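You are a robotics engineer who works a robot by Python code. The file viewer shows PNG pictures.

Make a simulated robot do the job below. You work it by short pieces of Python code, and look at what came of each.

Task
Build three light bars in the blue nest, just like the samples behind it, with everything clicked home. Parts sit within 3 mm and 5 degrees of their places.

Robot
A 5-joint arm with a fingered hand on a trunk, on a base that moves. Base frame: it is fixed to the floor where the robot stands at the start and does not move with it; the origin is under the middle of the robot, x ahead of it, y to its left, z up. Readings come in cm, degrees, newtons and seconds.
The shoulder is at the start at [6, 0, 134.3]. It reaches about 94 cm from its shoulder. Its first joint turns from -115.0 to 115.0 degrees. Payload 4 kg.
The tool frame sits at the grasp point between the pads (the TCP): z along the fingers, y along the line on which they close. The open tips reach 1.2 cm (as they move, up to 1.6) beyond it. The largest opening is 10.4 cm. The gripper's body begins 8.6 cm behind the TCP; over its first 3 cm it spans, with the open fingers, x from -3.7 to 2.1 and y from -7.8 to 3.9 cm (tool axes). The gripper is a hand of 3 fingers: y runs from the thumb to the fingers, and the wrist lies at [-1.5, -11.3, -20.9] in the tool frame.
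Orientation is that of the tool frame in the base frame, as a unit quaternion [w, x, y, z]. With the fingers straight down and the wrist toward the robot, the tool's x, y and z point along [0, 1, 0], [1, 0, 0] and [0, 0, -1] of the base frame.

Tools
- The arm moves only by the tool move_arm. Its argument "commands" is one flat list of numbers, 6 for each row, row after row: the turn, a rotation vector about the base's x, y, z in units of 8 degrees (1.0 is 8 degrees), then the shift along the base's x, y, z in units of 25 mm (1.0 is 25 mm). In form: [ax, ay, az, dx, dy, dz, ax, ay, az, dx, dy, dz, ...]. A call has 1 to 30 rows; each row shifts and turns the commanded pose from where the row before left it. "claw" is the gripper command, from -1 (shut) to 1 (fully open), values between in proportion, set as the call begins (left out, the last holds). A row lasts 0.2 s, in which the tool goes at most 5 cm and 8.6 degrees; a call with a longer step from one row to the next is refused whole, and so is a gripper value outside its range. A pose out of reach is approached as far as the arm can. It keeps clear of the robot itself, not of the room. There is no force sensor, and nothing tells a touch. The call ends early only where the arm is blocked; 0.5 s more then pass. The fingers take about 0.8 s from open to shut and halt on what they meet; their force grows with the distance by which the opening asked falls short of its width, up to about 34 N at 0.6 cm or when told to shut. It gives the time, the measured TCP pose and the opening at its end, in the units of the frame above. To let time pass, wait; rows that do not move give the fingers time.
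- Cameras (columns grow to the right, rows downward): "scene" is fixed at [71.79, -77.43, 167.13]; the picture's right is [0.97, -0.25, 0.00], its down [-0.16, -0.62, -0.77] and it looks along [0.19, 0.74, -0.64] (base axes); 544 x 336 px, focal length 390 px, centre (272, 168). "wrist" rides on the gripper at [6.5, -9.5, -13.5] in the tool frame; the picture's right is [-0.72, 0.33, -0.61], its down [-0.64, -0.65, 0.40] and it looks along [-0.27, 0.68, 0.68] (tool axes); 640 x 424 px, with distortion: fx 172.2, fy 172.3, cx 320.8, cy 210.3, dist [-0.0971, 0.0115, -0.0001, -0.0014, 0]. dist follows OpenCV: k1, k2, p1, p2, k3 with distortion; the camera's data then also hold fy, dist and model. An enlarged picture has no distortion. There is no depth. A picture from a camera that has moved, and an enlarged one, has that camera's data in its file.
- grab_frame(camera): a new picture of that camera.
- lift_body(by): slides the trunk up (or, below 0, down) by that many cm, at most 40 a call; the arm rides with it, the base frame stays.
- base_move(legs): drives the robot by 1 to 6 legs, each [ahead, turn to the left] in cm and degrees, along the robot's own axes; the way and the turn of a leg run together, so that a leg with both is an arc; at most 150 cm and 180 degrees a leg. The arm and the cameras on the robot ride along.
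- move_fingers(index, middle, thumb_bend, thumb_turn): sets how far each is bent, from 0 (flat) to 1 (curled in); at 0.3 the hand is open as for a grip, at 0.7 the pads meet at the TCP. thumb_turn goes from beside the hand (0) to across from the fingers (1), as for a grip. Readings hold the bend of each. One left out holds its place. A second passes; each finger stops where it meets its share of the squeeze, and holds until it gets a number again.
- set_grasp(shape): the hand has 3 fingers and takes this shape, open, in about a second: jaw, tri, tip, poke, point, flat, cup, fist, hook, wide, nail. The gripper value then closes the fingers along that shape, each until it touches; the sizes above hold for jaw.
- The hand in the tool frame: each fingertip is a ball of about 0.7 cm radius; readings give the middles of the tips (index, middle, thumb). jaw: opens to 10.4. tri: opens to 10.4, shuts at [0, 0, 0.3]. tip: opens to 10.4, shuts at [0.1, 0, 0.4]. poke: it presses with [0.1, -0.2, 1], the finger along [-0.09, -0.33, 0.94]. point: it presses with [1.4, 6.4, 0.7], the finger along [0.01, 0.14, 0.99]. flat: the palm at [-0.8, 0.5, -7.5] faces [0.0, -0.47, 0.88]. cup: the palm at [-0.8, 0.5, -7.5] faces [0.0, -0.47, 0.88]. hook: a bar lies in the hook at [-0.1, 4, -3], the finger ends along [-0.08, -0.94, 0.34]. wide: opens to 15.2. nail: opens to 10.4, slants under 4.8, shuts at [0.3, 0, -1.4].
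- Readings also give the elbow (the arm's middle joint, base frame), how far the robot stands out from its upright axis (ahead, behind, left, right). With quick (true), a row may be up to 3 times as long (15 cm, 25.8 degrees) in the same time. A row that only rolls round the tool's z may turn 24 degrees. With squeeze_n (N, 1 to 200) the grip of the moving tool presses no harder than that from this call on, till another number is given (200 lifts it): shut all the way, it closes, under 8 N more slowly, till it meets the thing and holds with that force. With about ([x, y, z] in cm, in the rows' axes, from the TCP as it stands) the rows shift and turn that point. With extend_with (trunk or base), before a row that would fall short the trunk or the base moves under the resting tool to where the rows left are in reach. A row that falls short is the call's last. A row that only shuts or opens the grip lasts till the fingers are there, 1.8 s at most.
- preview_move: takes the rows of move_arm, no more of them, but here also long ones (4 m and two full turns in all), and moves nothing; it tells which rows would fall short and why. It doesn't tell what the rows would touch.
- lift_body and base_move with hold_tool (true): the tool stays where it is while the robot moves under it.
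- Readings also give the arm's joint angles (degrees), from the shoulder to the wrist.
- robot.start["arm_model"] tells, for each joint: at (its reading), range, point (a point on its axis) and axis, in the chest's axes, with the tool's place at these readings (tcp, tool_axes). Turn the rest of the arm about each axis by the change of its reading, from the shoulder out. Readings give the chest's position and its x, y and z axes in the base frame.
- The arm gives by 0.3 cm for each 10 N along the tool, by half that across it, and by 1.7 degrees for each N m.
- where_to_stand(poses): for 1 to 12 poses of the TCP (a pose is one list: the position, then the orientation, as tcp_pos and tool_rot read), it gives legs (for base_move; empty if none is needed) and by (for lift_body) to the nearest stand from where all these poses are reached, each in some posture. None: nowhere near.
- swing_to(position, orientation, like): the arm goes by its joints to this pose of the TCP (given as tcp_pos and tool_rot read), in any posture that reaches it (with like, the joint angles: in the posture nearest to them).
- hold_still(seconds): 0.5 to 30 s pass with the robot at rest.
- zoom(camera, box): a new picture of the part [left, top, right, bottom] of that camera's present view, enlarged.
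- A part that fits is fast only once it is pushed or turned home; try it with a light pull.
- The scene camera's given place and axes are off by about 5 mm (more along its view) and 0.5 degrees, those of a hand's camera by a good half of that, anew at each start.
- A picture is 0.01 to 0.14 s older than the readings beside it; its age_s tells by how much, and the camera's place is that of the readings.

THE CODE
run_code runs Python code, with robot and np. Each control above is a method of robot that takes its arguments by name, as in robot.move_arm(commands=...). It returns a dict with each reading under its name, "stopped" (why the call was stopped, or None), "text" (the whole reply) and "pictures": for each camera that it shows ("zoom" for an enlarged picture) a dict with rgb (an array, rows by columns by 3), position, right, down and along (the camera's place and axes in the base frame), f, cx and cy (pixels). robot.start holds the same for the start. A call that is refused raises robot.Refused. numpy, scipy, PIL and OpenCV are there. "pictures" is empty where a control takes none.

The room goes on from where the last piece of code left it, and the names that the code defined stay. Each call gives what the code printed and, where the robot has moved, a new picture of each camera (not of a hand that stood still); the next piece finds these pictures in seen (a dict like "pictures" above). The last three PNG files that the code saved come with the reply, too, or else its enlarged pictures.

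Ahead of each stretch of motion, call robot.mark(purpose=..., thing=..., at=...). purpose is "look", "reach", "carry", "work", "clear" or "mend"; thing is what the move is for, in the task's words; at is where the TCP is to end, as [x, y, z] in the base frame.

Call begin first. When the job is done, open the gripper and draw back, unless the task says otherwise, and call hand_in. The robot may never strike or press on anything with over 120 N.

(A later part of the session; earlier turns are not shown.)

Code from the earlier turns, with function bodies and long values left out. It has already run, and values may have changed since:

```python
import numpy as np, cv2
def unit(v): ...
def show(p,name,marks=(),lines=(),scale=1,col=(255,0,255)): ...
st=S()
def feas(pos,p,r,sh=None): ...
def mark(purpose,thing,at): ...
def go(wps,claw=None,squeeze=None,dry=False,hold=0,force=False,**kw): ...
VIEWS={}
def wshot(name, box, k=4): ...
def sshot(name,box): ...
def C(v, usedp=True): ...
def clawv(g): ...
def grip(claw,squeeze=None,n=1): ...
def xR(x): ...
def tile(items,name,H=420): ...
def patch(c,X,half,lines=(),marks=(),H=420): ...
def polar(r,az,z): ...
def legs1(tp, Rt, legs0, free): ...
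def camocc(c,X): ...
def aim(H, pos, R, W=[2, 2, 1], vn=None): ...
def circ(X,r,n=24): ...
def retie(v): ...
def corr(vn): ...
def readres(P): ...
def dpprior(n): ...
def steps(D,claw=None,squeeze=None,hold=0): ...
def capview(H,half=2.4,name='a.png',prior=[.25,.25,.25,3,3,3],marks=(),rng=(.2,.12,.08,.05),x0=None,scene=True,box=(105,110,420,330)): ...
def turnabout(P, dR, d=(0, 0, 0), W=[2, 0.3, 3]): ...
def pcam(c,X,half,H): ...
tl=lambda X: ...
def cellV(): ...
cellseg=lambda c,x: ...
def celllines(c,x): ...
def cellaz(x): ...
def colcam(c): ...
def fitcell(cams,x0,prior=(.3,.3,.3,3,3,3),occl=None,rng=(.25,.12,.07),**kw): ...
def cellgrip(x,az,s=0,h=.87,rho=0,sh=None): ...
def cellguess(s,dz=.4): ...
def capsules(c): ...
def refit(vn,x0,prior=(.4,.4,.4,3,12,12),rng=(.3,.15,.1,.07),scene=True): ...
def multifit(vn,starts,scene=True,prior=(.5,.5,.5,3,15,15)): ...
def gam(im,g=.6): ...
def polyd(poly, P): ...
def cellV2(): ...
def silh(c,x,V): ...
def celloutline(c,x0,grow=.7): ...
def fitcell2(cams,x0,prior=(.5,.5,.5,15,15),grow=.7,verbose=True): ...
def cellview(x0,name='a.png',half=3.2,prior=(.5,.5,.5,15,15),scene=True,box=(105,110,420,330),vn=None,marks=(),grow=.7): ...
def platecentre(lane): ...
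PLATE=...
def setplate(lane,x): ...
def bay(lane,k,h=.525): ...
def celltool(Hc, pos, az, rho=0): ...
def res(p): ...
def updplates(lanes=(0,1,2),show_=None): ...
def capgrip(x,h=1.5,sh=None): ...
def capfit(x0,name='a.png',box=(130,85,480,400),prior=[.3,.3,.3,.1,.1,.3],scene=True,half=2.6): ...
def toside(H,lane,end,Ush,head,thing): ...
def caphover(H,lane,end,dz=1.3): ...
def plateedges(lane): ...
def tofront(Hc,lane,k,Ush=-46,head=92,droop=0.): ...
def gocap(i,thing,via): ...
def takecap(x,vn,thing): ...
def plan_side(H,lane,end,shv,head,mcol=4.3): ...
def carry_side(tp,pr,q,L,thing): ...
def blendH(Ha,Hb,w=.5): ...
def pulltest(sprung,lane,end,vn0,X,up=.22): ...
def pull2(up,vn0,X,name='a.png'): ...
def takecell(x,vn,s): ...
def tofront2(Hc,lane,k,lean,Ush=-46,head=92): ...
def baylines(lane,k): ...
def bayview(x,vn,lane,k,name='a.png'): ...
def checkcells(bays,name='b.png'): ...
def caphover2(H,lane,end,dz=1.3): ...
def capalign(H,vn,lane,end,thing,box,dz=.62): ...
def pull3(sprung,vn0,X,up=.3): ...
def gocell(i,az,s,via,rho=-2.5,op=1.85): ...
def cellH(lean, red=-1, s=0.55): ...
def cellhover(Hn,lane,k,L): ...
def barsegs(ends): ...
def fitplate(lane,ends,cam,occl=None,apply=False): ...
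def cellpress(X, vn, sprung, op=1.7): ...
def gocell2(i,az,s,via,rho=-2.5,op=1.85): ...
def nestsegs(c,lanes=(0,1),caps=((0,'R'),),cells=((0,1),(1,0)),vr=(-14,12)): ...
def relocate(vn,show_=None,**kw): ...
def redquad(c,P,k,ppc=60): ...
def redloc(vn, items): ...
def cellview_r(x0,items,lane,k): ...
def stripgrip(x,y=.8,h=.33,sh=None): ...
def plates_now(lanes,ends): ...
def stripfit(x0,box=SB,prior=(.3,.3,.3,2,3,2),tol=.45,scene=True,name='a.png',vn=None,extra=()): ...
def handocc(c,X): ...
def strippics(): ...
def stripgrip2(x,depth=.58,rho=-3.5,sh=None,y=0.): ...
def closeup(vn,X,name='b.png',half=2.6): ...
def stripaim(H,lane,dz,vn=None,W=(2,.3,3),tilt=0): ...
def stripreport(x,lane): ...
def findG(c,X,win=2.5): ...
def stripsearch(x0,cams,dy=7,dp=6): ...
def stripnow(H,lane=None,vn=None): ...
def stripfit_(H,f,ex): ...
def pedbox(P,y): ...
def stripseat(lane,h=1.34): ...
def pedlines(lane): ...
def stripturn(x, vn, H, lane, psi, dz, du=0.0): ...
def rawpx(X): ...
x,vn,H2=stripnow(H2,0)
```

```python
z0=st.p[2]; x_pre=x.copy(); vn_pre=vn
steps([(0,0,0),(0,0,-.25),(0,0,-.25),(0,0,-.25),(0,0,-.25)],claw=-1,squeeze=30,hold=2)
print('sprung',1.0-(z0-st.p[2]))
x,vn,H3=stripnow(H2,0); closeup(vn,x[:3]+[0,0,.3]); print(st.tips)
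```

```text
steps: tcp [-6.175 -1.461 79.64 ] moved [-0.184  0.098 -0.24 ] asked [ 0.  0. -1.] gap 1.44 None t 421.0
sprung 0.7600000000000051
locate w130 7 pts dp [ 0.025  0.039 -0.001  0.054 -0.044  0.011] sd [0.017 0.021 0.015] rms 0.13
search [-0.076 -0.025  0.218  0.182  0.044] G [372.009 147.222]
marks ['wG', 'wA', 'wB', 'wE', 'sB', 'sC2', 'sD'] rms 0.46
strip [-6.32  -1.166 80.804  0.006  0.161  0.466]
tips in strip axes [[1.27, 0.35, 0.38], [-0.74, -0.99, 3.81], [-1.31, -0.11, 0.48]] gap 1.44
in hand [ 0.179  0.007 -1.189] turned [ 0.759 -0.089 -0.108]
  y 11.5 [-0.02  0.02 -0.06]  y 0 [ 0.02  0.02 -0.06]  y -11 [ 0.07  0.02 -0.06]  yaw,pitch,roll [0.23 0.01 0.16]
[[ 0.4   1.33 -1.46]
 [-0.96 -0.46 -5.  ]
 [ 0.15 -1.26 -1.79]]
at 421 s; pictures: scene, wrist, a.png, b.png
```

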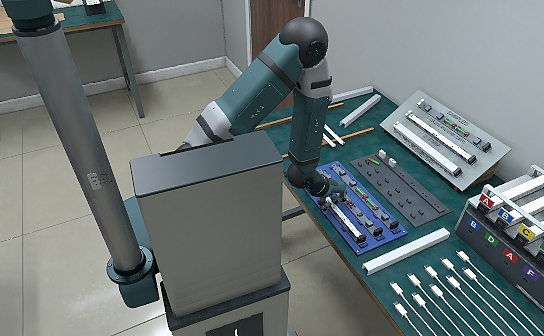

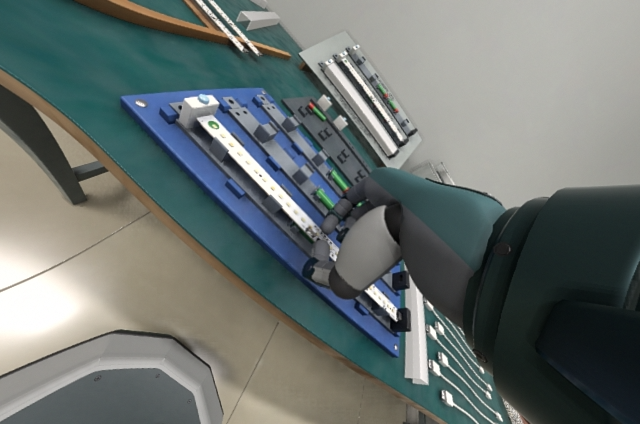

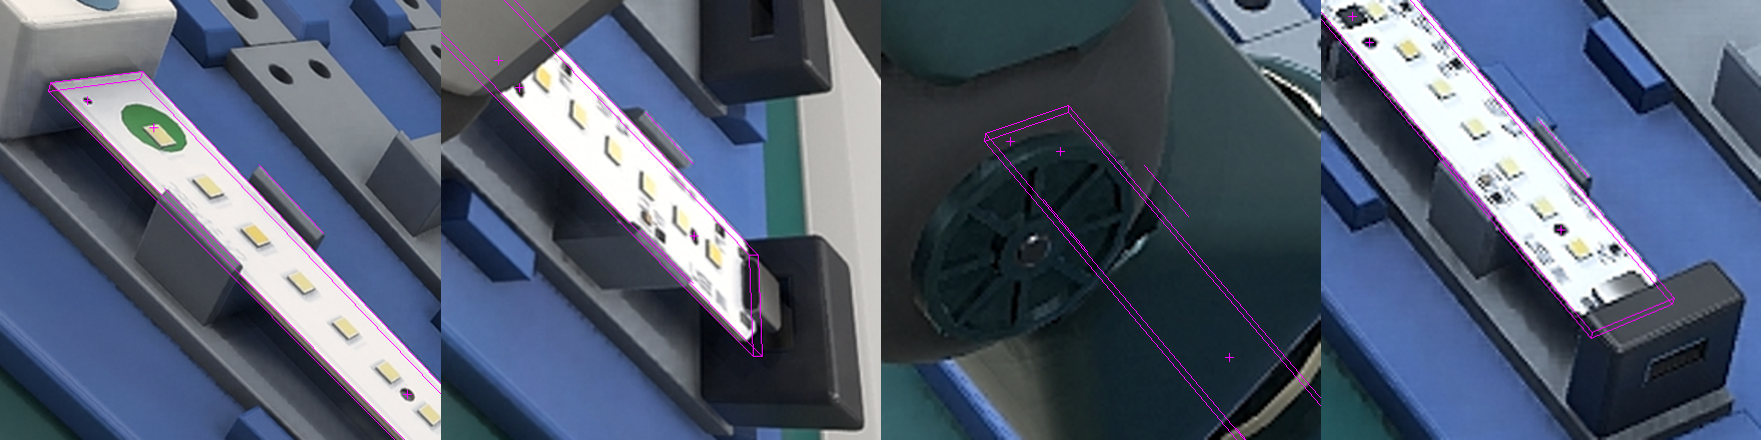

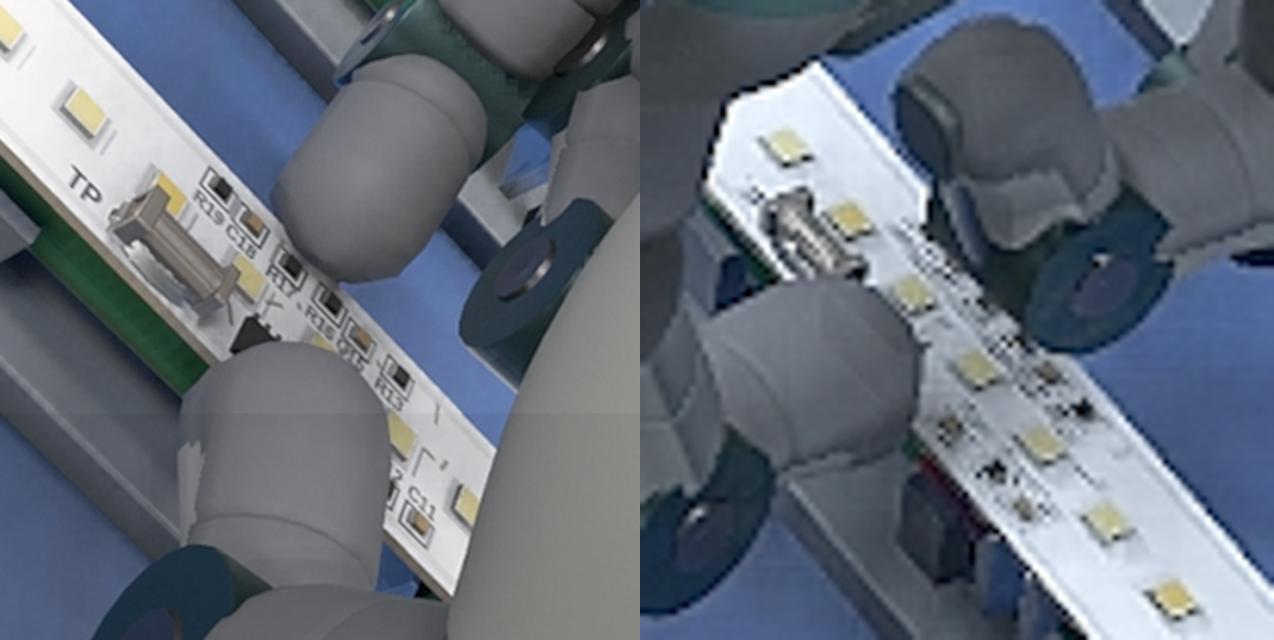

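```python
vn_p=vn
steps([(0,0,.45),(0,0,.45),(0,0,.25),(0,0,.25)],claw=-1,squeeze=12,hold=2)
x,vn,H3=stripnow(H2,0)
cs0,cs1=C('s'+vn_p),C('s'+vn); X=PLATE[0][:3]+[0,-13,1]
tile([gam(patch(cs0,X,3.5,H=560),.8),gam(patch(cs1,X,3.5,H=560),.8)],'b.png',560)
X=PLATE[0][:3]+[0,12,1]; tile([gam(patch(C(vn_p),X,3.8,H=560),.8),gam(patch(C(vn),X,3.8,H=560),.8)],'c.png',560)
```

```text
steps: tcp [-6.19  -1.591 80.23 ] moved [-0.016 -0.129  0.59 ] asked [0.  0.  1.4] gap 1.08 None t 422.3
locate w131 7 pts dp [-0.021  0.057 -0.011 -0.011  0.008  0.015] sd [0.017 0.021 0.015] rms 0.13
search [-0.818 -1.258  0.068  0.049  0.013] G [368.489 164.444]
marks ['wG', 'wA', 'wB', 'wE', 'sB', 'sC2', 'sD'] rms 0.22
strip [-6.391 -1.209 81.155 -0.983  0.368 -0.055]
tips in strip axes [[1.18, 0.21, 0.58], [-0.61, -0.99, 4.24], [-1.41, -0.08, 0.53]] gap 1.08
in hand [ 0.216 -0.065 -0.913] turned [ 0.723 -1.017  0.439]
  y 11.5 [ 0.01 -0.02  0.09]  y 0 [-0.05 -0.02  0.29]  y -11 [-0.1  -0.02  0.48]  yaw,pitch,roll [-0.29 -0.98  0.37]
at 422 s; pictures: scene, wrist, a.png, b.png, c.png
```

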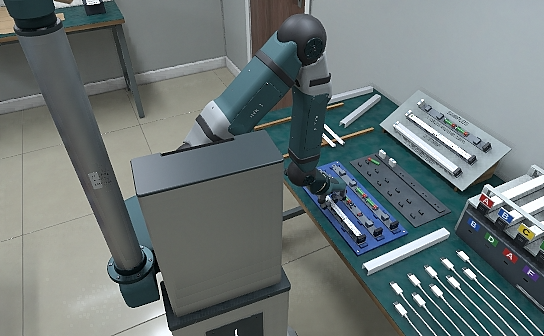

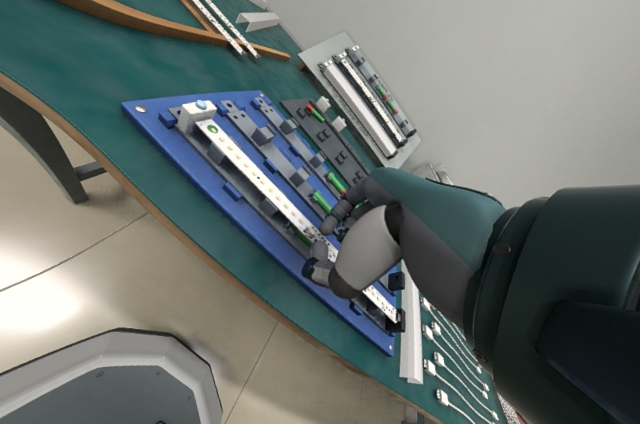

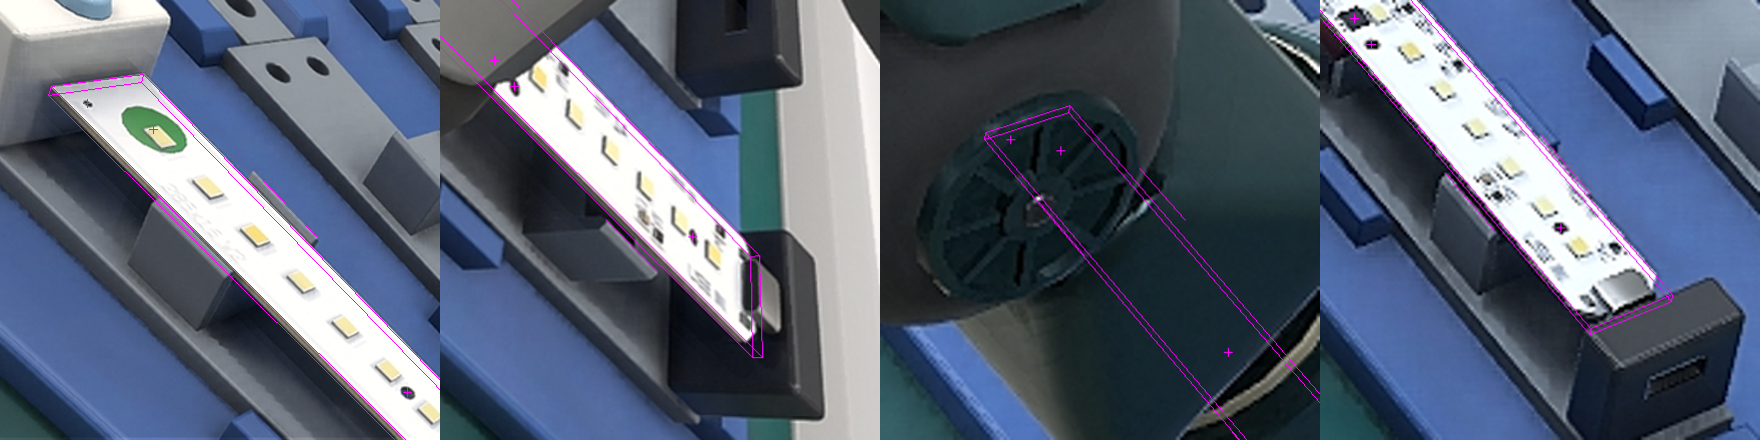

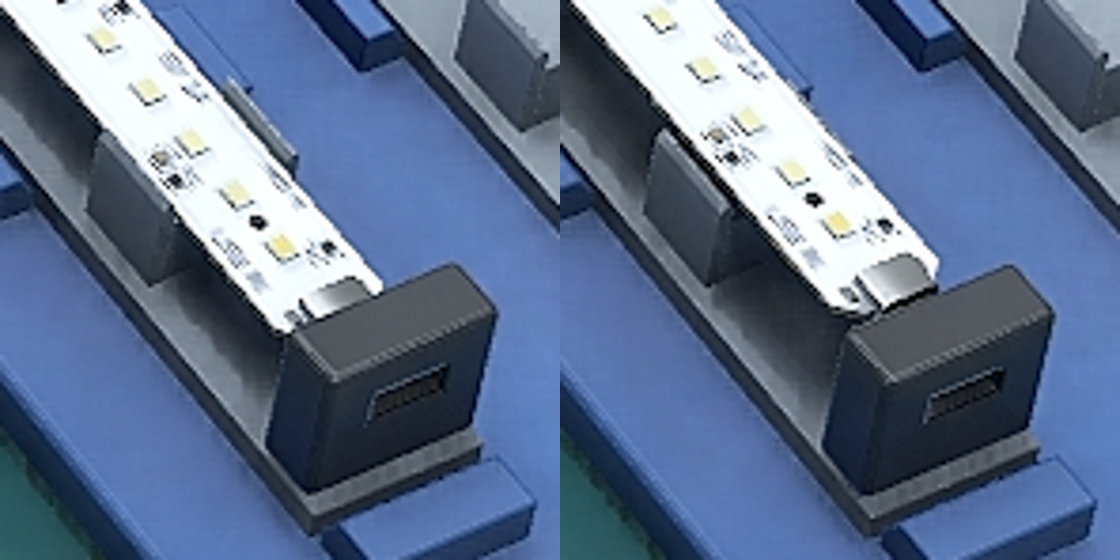

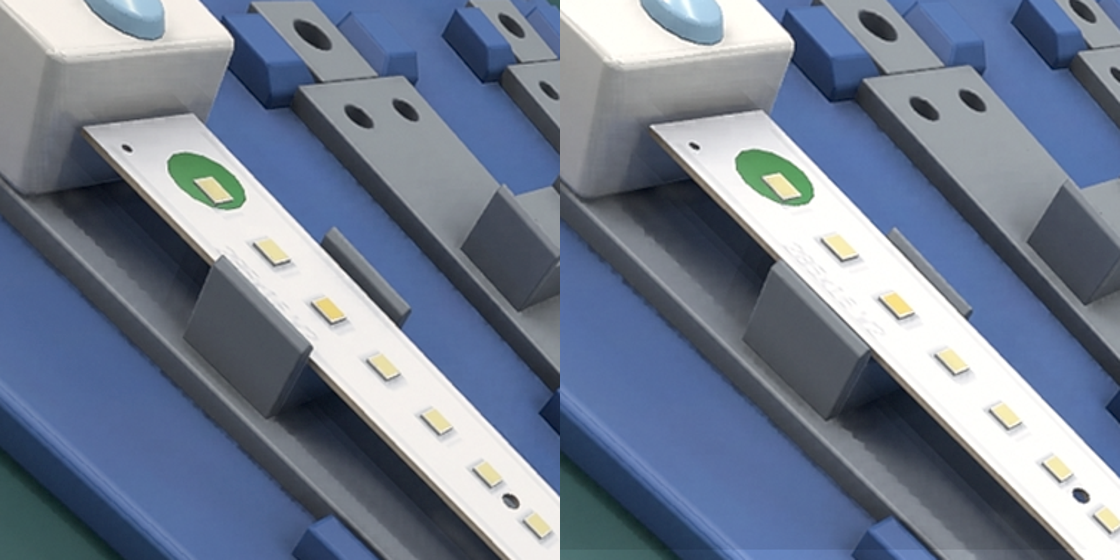

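```python
c=C(sshot('ss',[385,92,505,182])); gam(show(c,None,scale=2.2),.85).save('a.png')
for nm in('w100','w101','w102','w84','w85','w69','w70','w79','w80'):
    print(nm,C(nm)['position'].round(1),end='; ')
g=robot.grab_frame(camera='wrist')['pictures']['wrist']
wshot('smp',[300,45,406,170],6); gam(show(VIEWS['smp'],None,scale=1.5),.9).save('b.png')
```

```text
w100 [ 9.4 11.1 92.6]; w101 [ 9.3 11.2 90.2]; w102 [ 9.3 11.2 92.6]; w84 [14.1  8.5 96.4]; w85 [14.1  8.7 97.6]; w69 [14.2  3.1 96.5]; w70 [14.1  3.1 97.6]; w79 [-3.8  1.9 92.5]; w80 [-4.   1.8 92.1];
at 422 s; pictures: a.png, b.png
```

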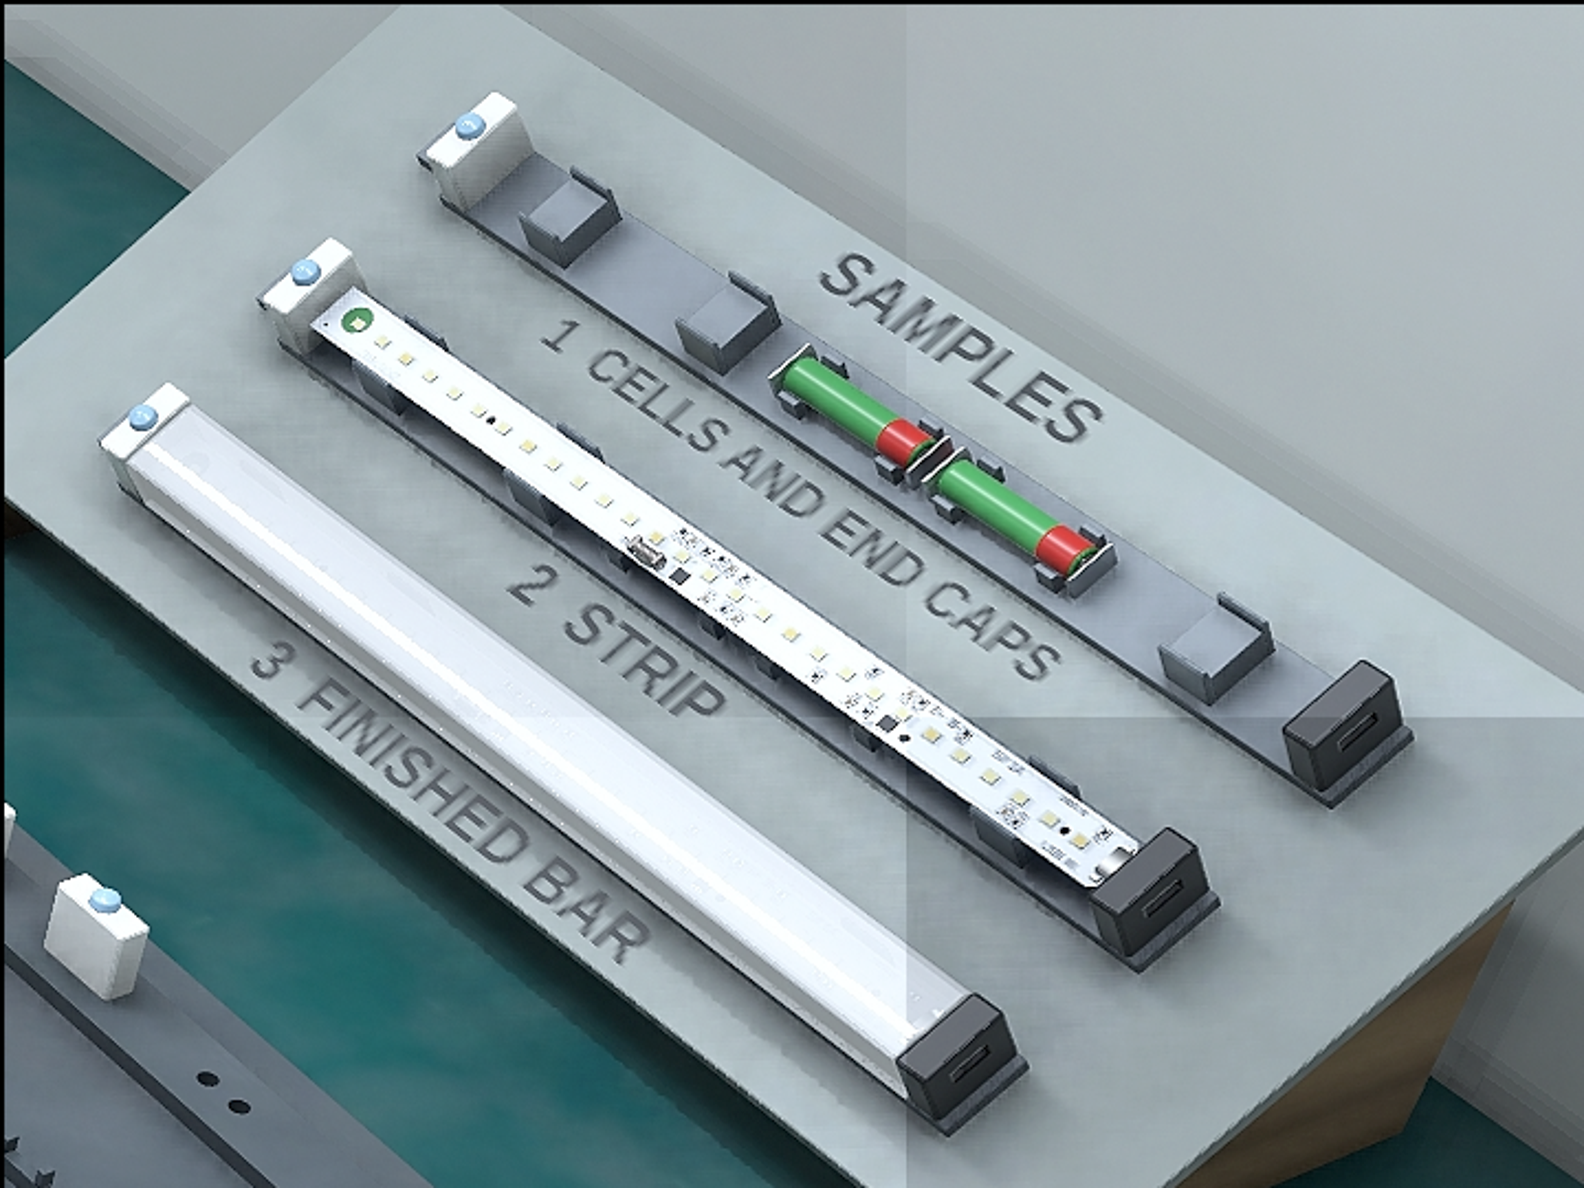

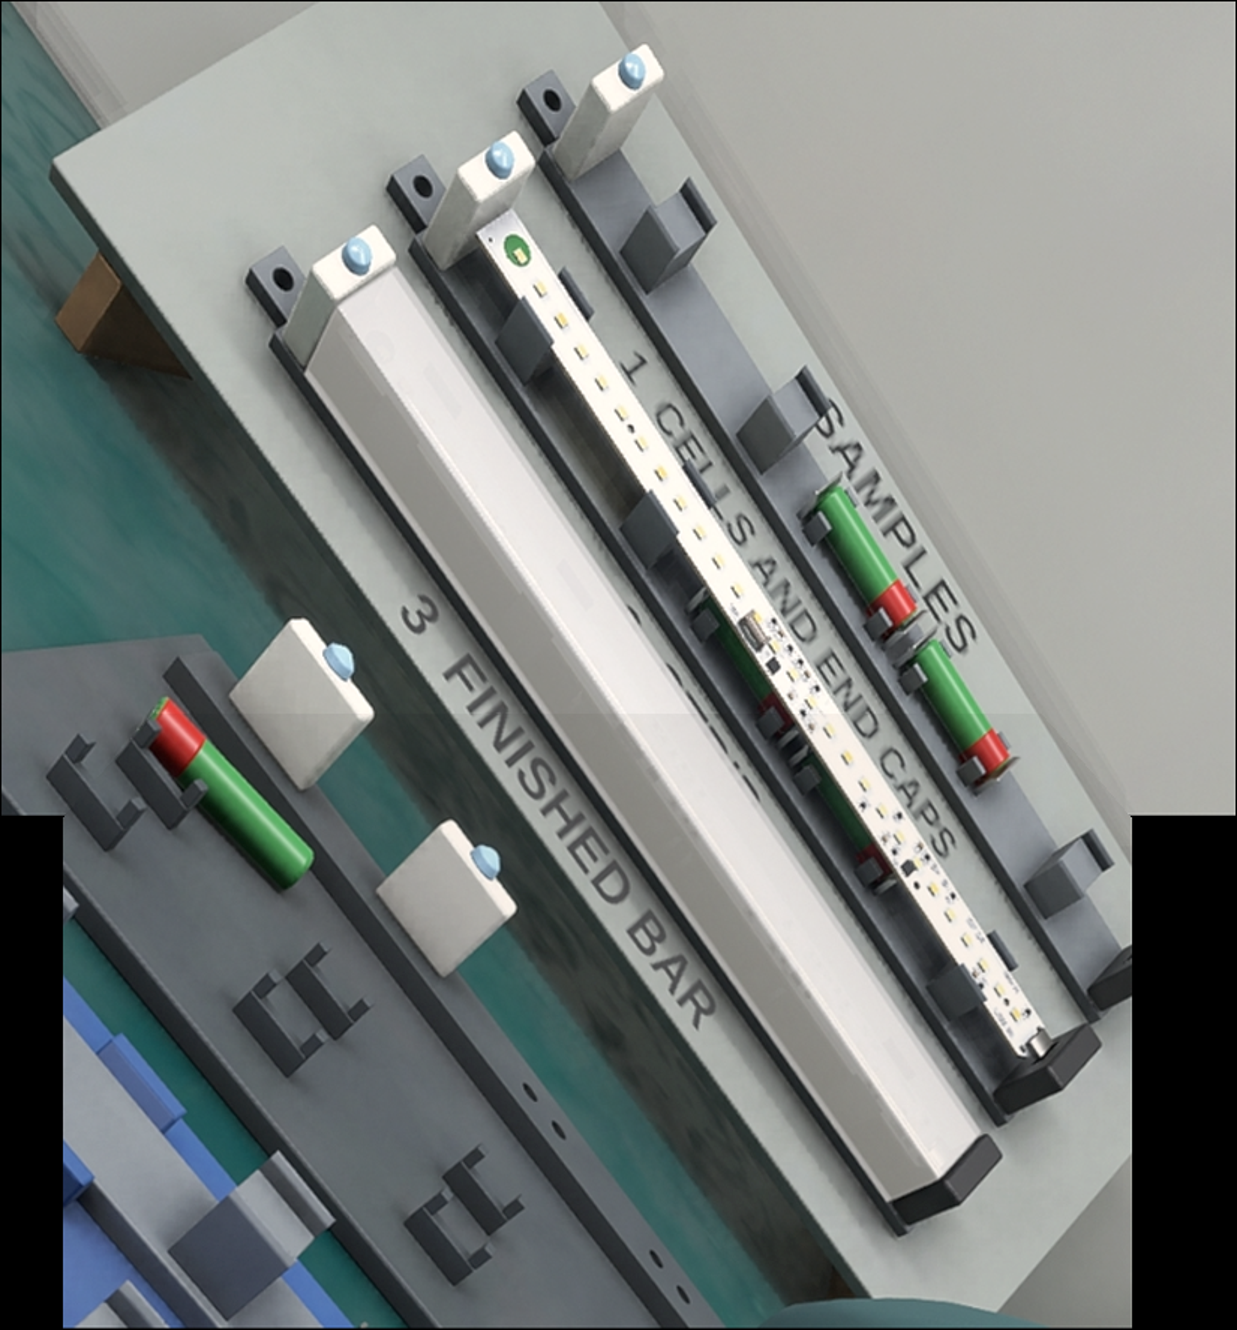

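```python
steps([(.06,0.02,-.1),(0,0,-.14),(0,0,-.14)],hold=1)
x,vn,H3=stripnow(H3,0)
```

```text
steps: tcp [-6.192 -1.499 79.97 ] moved [-0.002  0.092 -0.26 ] asked [ 0.06  0.02 -0.38] gap 1.08 None t 423.2
locate w132 7 pts dp [ 0.023 -0.074 -0.038 -0.046 -0.032  0.011] sd [0.017 0.02  0.015] rms 0.18
search [0.161 0.86  0.017 0.014 0.013] G [370.11  155.759]
marks ['wG', 'wA', 'wB', 'wE', 'sB', 'sC2', 'sD'] rms 0.39
strip [-6.303 -1.169 80.813  0.009  0.129  0.137]
tips in strip axes [[1.18, 0.22, 0.56], [-0.61, -0.91, 4.25], [-1.41, -0.06, 0.52]] gap 1.08
in hand [ 0.21  -0.062 -0.921] turned [-0.269  1.004 -0.112]
  y 11.5 [ 0.06  0.02 -0.05]  y 0 [ 0.04  0.02 -0.05]  y -11 [ 0.02  0.02 -0.05]  yaw,pitch,roll [-0.1   0.01  0.13]
at 423 s; pictures: scene, wrist, a.png
```

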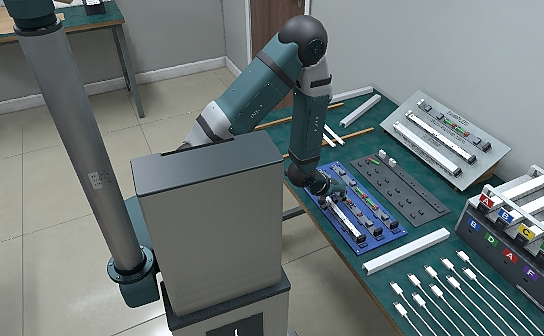

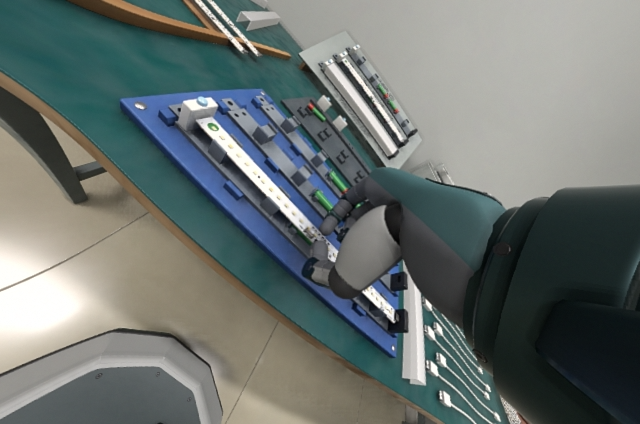

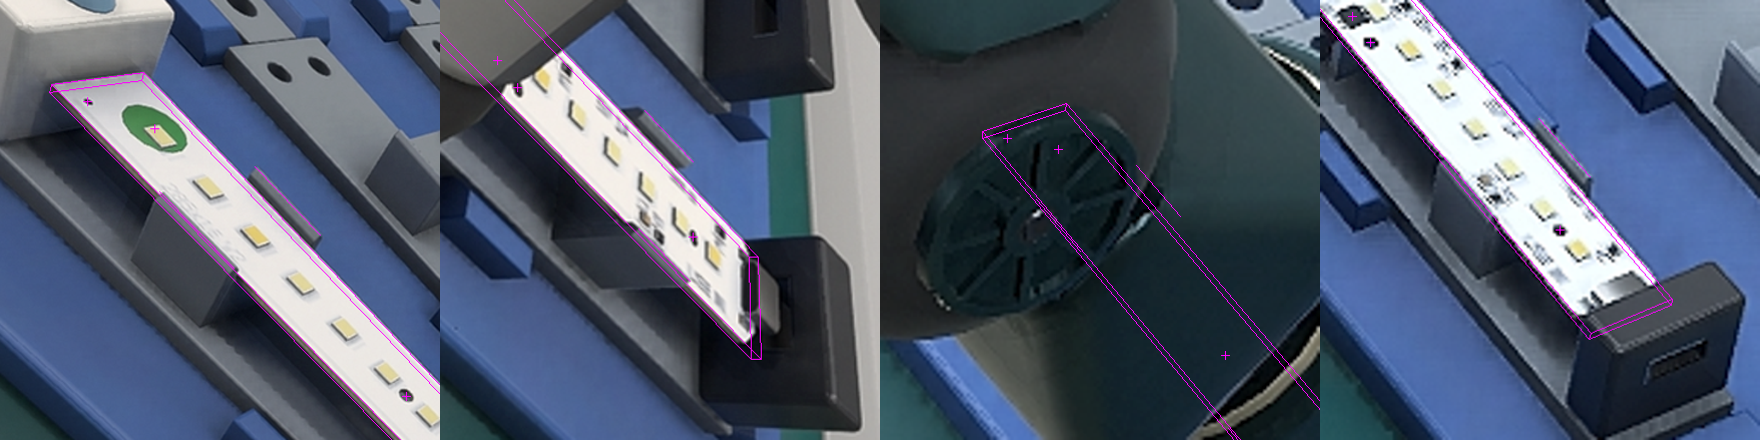

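```python
TS=np.array([.3,-.1,-1.32])
def presspose(lane,y,p=51,r=0):
    X=stripseat(lane,1.28)+xR(PLATE[lane])@[-.02,y,.87]; R=feas(X,p,r)[0]; tp=X-R@TS; R=feas(tp,p,r)[0]; return X-R@TS
steps([(0,0,0)],claw=clawv(2.5),squeeze=20)
steps([(0,0,.5),(0,0,.9)])
tp=presspose(0,-9.5); print(tp); mark('work','strip',tp)
go([(st.p+[0,-1,.35],48,-3),(tp+[0,1.5,1.25],51,0),(tp+[0,0,.6],51,0,1)],claw=-1,squeeze=34,v=2,blend=1,hold=1)
d=tp-st.p; zc=st.p[2]
steps([(d[0]*.7,d[1]*.7,-.5),(0,0,-.4),(0,0,-.4),(0,0,-.35),(0,0,-.35)],hold=2); print('sprung',st.p[2]-(zc-2.0),st.tips)
x,vn=stripfit(x,prior=(.2,.2,.2,.5,1,1),tol=.3,box=(100,60,430,350)); stripreport(x,0); closeup(vn,tp+[0,.3,.6])
```

```text
steps: tcp [-6.167 -1.524 79.7  ] moved [ 0.026 -0.025 -0.27 ] asked [0 0 0] gap 2.5 None t 424.3
steps: tcp [-6.147 -1.426 81.36 ] moved [0.02  0.098 1.66 ] asked [0.  0.  1.4] gap 2.5 None t 425.2
[ -6.247 -11.013  80.358]
go 6 rows: tcp [ -6.295 -11.124  80.82 ] err [-0.049 -0.111 -0.138] [-0.212 -0.231  0.386] gap 0.0 stop None
["joints allow a turn about the tool's z of: [0.0, 0.0]"]
steps: tcp [ -5.992 -10.981  80.02 ] moved [ 0.304  0.143 -0.8  ] asked [ 0.034  0.078 -2.   ] gap 0.0 None t 428.6
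sprung 1.2000000000000028 [[ 0.31  0.31 -1.49]
 [-0.73 -0.28 -5.82]
 [ 0.27 -0.63 -1.61]]
locate w133 0 pts dp [ 0.12  -0.014  0.008 -0.009 -0.025  0.005] sd [0.06 0.06 0.06] rms None
marks ['wA', 'wC2', 'wD', 'sB'] rms 0.8
strip [-6.283 -1.167 80.79  -0.134 -0.195  0.171]
tips in strip axes [[0.44, -9.56, 0.7], [-0.56, -10.42, 5.0], [-0.49, -9.39, 0.78]] gap 0.0
  y 11.5 [ 0.08  0.02 -0.1 ]  y 0 [ 0.06  0.02 -0.07]  y -11 [ 0.05  0.02 -0.05]  yaw,pitch,roll [-0.07 -0.13 -0.19]
at 429 s; pictures: scene, wrist, a.png, b.png
```

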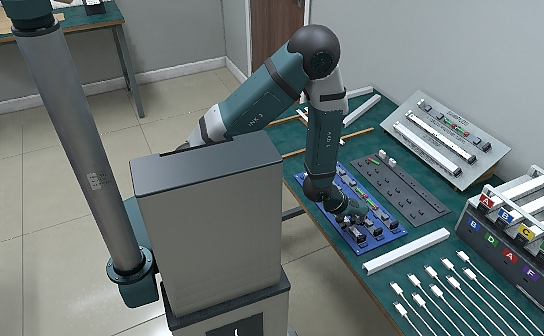

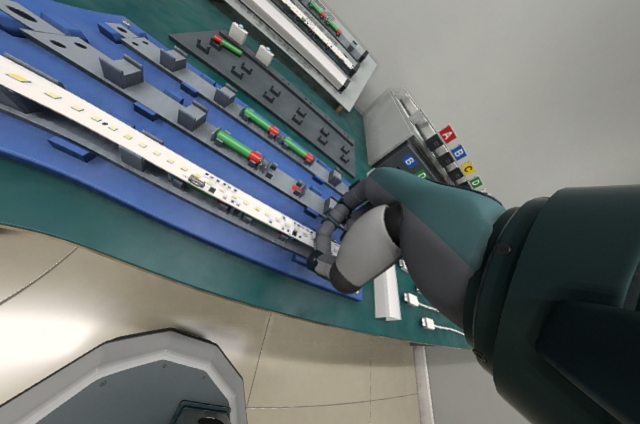

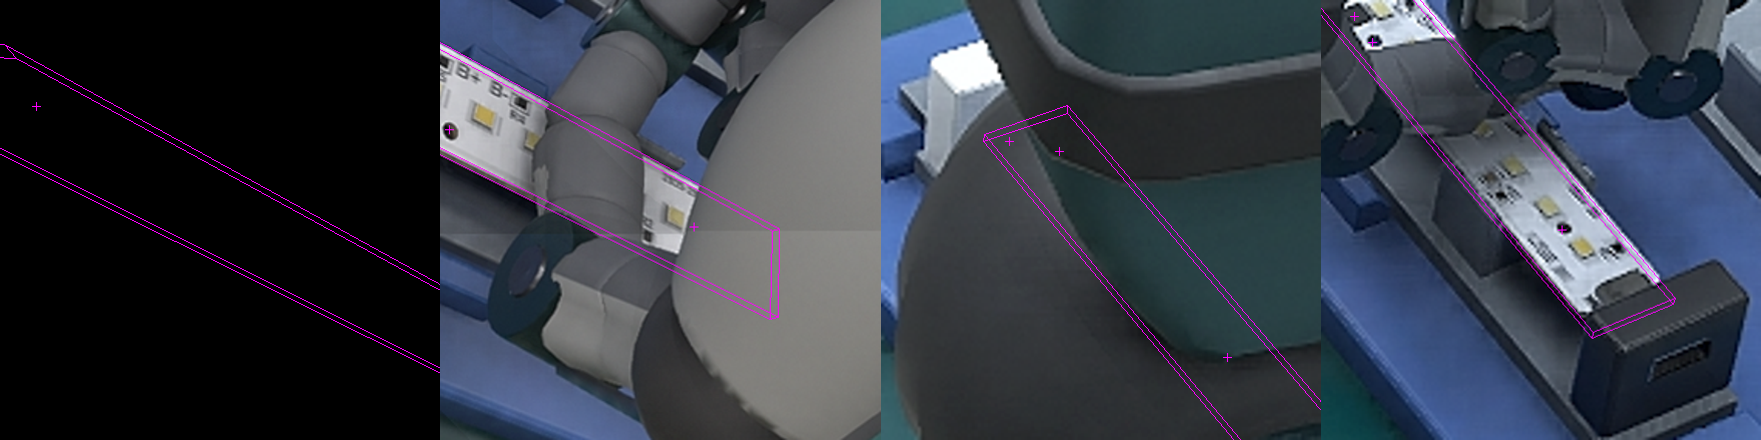

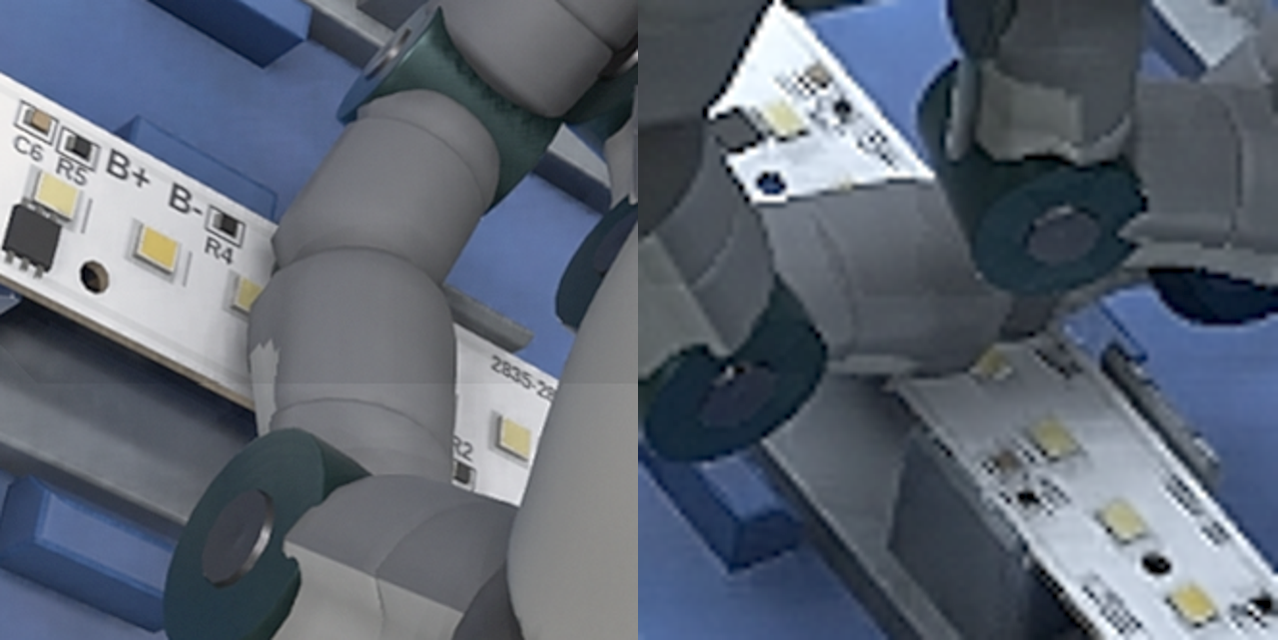

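```python
def pressnext(tp,p=51,r=0,up=1.15,depth=1.55,rise=2.3):
    # from a press: rise, cross over, press at tp (tp: TCP at first touch)
    steps([(0,0,rise*.3),(0,0,rise*.35),(0,0,rise*.35)]) if rise else None
    d=unit((tp-st.p)*[1,1,0]); L=np.linalg.norm((tp-st.p)[:2])
    go([(tp-d*min(1.2,L/2)+[0,0,up],p,r),(tp+[0,0,.55],p,r,1)],v=3,blend=.8,acc=1.2)
    d=tp-st.p; zc=st.p[2]; T=depth-d[2]
    steps([(d[0]*.6-.0,d[1]*.6,-T*.25),(0,0,-T*.2),(0,0,-T*.2),(0,0,-T*.18),(0,0,-T*.17)],hold=2); s=st.p[2]-(zc-T); print('sprung',s); return s
for y in(4.0,10.0):
    tp=presspose(0,y); mark('work','strip',tp); s=pressnext(tp,rise=2.5)
x,vn=stripfit(x,prior=(.2,.2,.2,.5,1,1),tol=.3); stripreport(x,0); closeup(vn,tp+[0,.3,.6])
```

```text
steps: tcp [ -6.196 -10.981  81.37 ] moved [-0.204 -0.     1.35 ] asked [0.  0.  2.5] gap 0.0 None t 429.7
go 7 rows: tcp [-6.146  2.367 81.05 ] err [ 0.054 -0.164  0.142] [-0.     0.027 -0.117] gap 0.0 stop None
["joints allow a turn about the tool's z of: [0.0, 0.0]"]
steps: tcp [-6.091  2.539 80.08 ] moved [ 0.055  0.173 -0.97 ] asked [-0.033  0.099 -2.242] gap 0.0 None t 433.2
sprung 1.2724196133043932
steps: tcp [-6.26   2.563 81.2  ] moved [-0.169  0.023  1.12 ] asked [0.  0.  2.5] gap 0.0 None t 434.3
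go 4 rows: tcp [-6.064  8.356 80.82 ] err [ 0.122 -0.204 -0.088] [-0.31  -0.013  0.244] gap 0.0 stop None
["joints allow a turn about the tool's z of: [0.0, 0.0]"]
steps: tcp [-5.986  8.698 80.02 ] moved [ 0.078  0.341 -0.8  ] asked [-0.073  0.123 -2.012] gap 0.0 None t 437.1
sprung 1.212419613304391
locate w134 7 pts dp [ 0.055 -0.043 -0.032  0.049  0.05  -0.043] sd [0.03  0.012 0.028] rms 0.2
marks ['wG', 'wE', 'sA', 'sB', 'sC2', 'sD'] rms 0.5
strip [-6.265 -1.142 80.792 -0.055 -0.051  0.234]
tips in strip axes [[0.31, 10.35, 0.74], [-0.13, 8.99, 5.05], [-0.49, 9.87, 0.82]] gap 0.0
  y 11.5 [ 0.08  0.05 -0.08]  y 0 [ 0.08  0.05 -0.07]  y -11 [ 0.08  0.05 -0.06]  yaw,pitch,roll [-0.01 -0.05 -0.05]
at 437 s; pictures: scene, wrist, a.png, b.png
```

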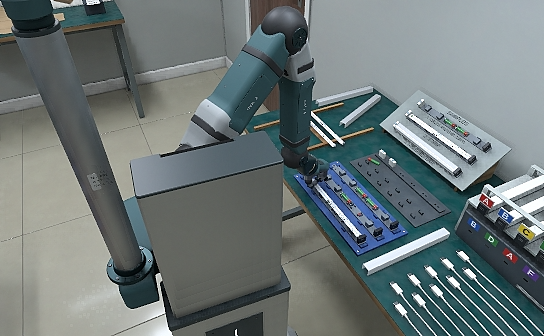

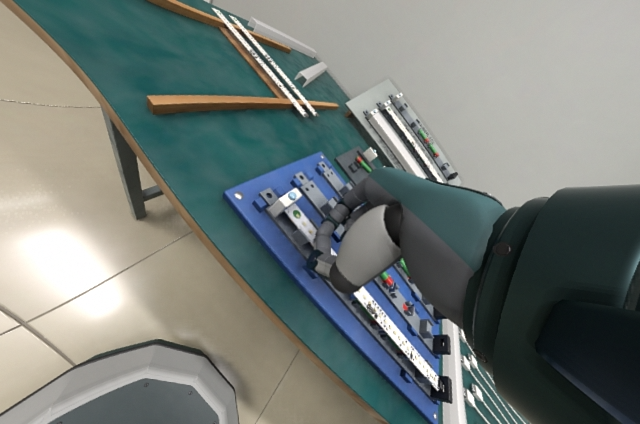

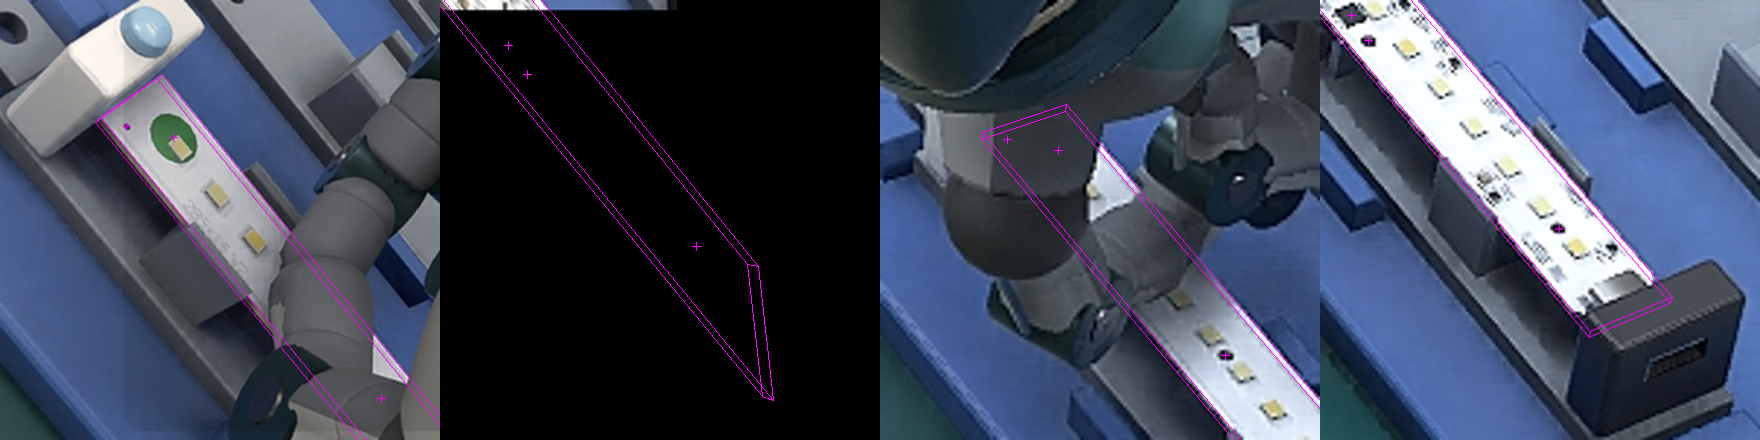

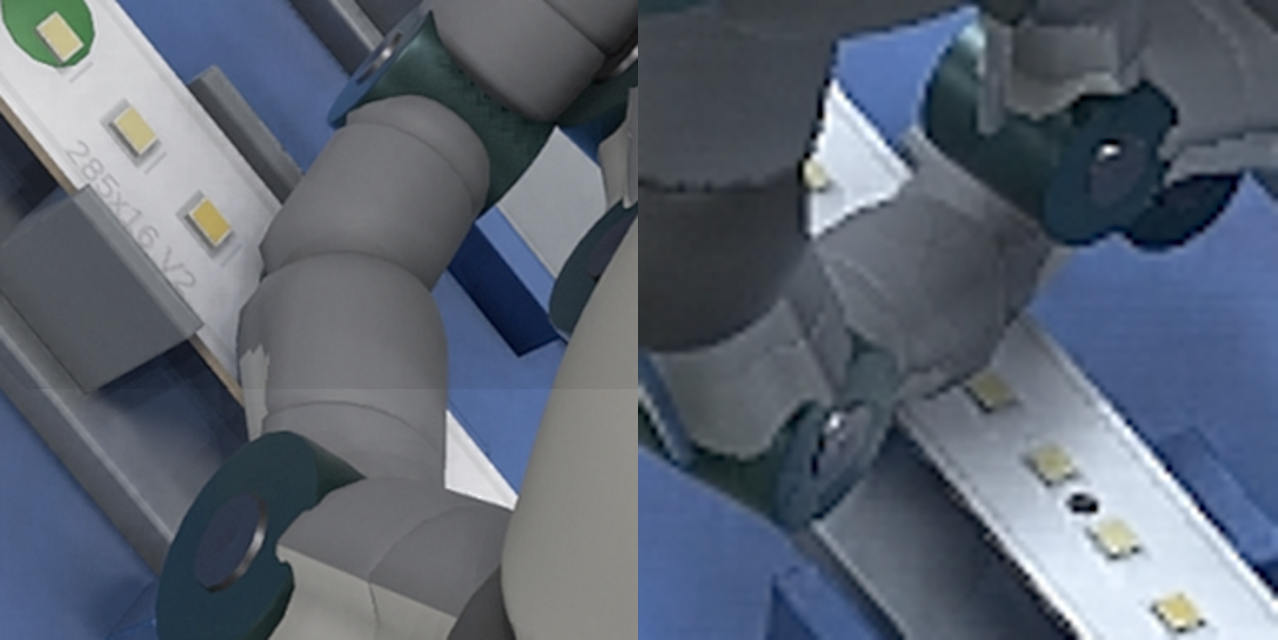

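```python
xs=x.copy(); xs[3:5]=0
tp,R,pr,th=stripgrip2(xs,depth=.5,y=8.3); print(tp,pr,th)
steps([(0,0,.7),(0,0,.8),(0,0,.8)])
mark('work','strip',tp)
go([(tp+[0,0,1.5],*pr)],claw=clawv(2.6),squeeze=34,v=1,w=4,hold=2)
d=tp-st.p
steps([(d[0]*.6,d[1]*.6,d[2]*.4),(0,0,d[2]*.35),(0,0,d[2]*.25)],hold=1)
x1,vn1=stripfit(xs,prior=(.2,.2,.2,.5,1,1),tol=.3); stripreport(x1,0)
```

```text
[-6.079  7.136 79.747] [48.439 15.151] -10.011267233214356
steps: tcp [-6.205  8.823 81.2  ] moved [-0.22   0.125  1.18 ] asked [0.  0.  2.3] gap 0.0 None t 438.2
go 5 rows: tcp [-6.124  6.981 81.14 ] err [-0.044 -0.154 -0.107] [-0.074  0.07  -0.094] gap 2.59 stop None
["joints allow a turn about the tool's z of: [0.0, 0.0]"]
steps: tcp [-5.971  7.236 79.77 ] moved [ 0.153  0.255 -1.37 ] asked [ 0.027  0.092 -1.393] gap 2.59 None t 440.8
locate w135 7 pts dp [-0.04   0.174 -0.151 -0.041  0.093  0.057] sd [0.025 0.012 0.029] rms 0.14
marks ['wG', 'wA', 'wC2', 'wD', 'wE', 'sA', 'sB', 'sC2', 'sD'] rms 1.18
strip [-6.278 -1.151 80.81  -0.057  0.223  0.235]
tips in strip axes [[2.41, 8.3, 0.43], [-0.41, 6.6, 3.5], [-1.84, 8.28, 0.35]] gap 2.59
  y 11.5 [ 0.07  0.04 -0.07]  y 0 [ 0.07  0.04 -0.05]  y -11 [ 0.07  0.04 -0.04]  yaw,pitch,roll [-0.01 -0.06  0.22]
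at 441 s; pictures: scene, wrist, a.png
```

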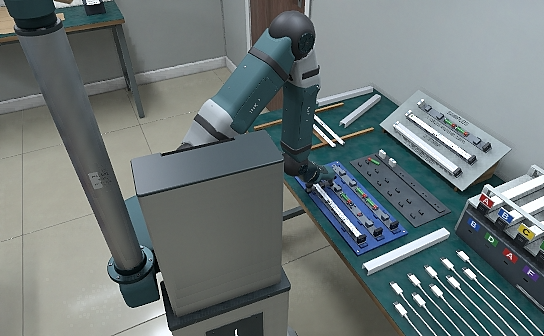

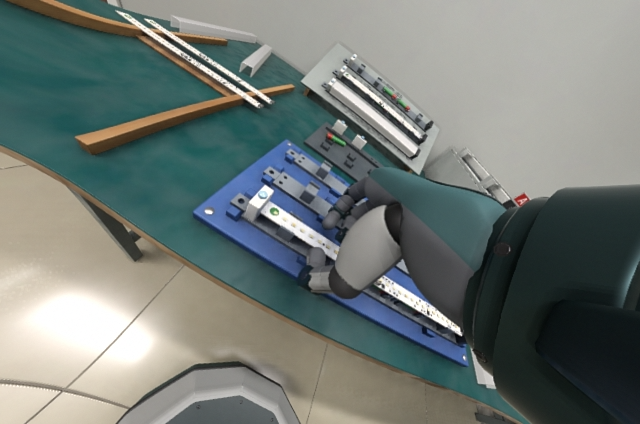

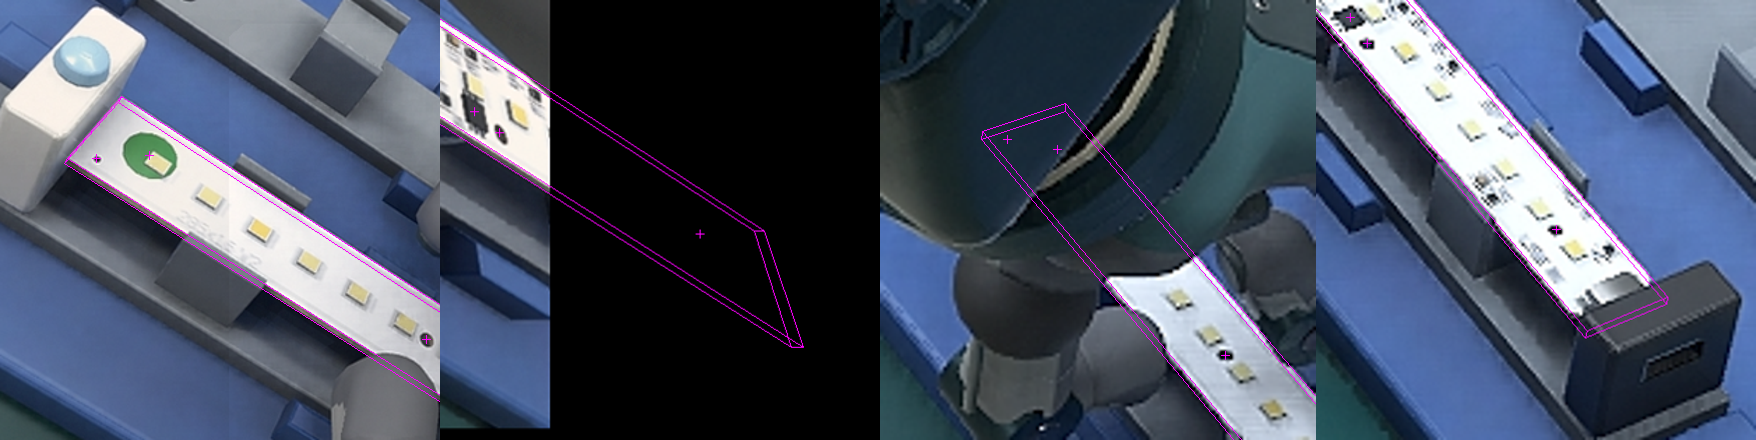

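```python
steps([(-.15,0,.08)])
grip(-1,8)
steps([(0,0,.2),(0,0,.2)],hold=2)
x2,vn2=stripfit(x1+[0,0,.15,.5,0,0],prior=(.2,.2,.3,1.5,1,1),tol=.5); stripreport(x2,0)
X=PLATE[0][:3]+[0,13,1]; tile([gam(patch(C(vn1),X,4.2,H=620),.8),gam(patch(C(vn2),X,4.2,H=620),.8)],'b.png',620)
```

```text
steps: tcp [-6.253  7.048 79.99 ] moved [-0.282 -0.188  0.22 ] asked [-0.15  0.    0.08] gap 2.59 None t 441.3
grip: tcp [-6.277  7.083 80.04 ] gap 0.95 tips [[0.3, 1.15, -1.35], [-0.88, -0.4, -5.42], [0.27, -1.47, -1.52]] None t 443.2
steps: tcp [-6.108  7.162 80.25 ] moved [0.169 0.079 0.21 ] asked [0.  0.  0.4] gap 0.91 None t 444.2
locate w136 7 pts dp [-0.037  0.021 -0.075  0.018  0.013 -0.045] sd [0.026 0.012 0.029] rms 0.12
marks ['wG', 'wC2', 'wD', 'wE', 'sA', 'sB', 'sC2', 'sD'] rms 1.22
strip [-6.332 -1.145 80.974  0.884  0.349  0.011]
tips in strip axes [[1.23, 8.39, 0.65], [-0.52, 6.49, 4.74], [-1.4, 8.33, 0.64]] gap 0.91
  y 11.5 [0.06 0.04 0.29]  y 0 [0.01 0.04 0.11]  y -11 [-0.03  0.04 -0.06]  yaw,pitch,roll [-0.23  0.88  0.35]
at 444 s; pictures: scene, wrist, a.png, b.png
```

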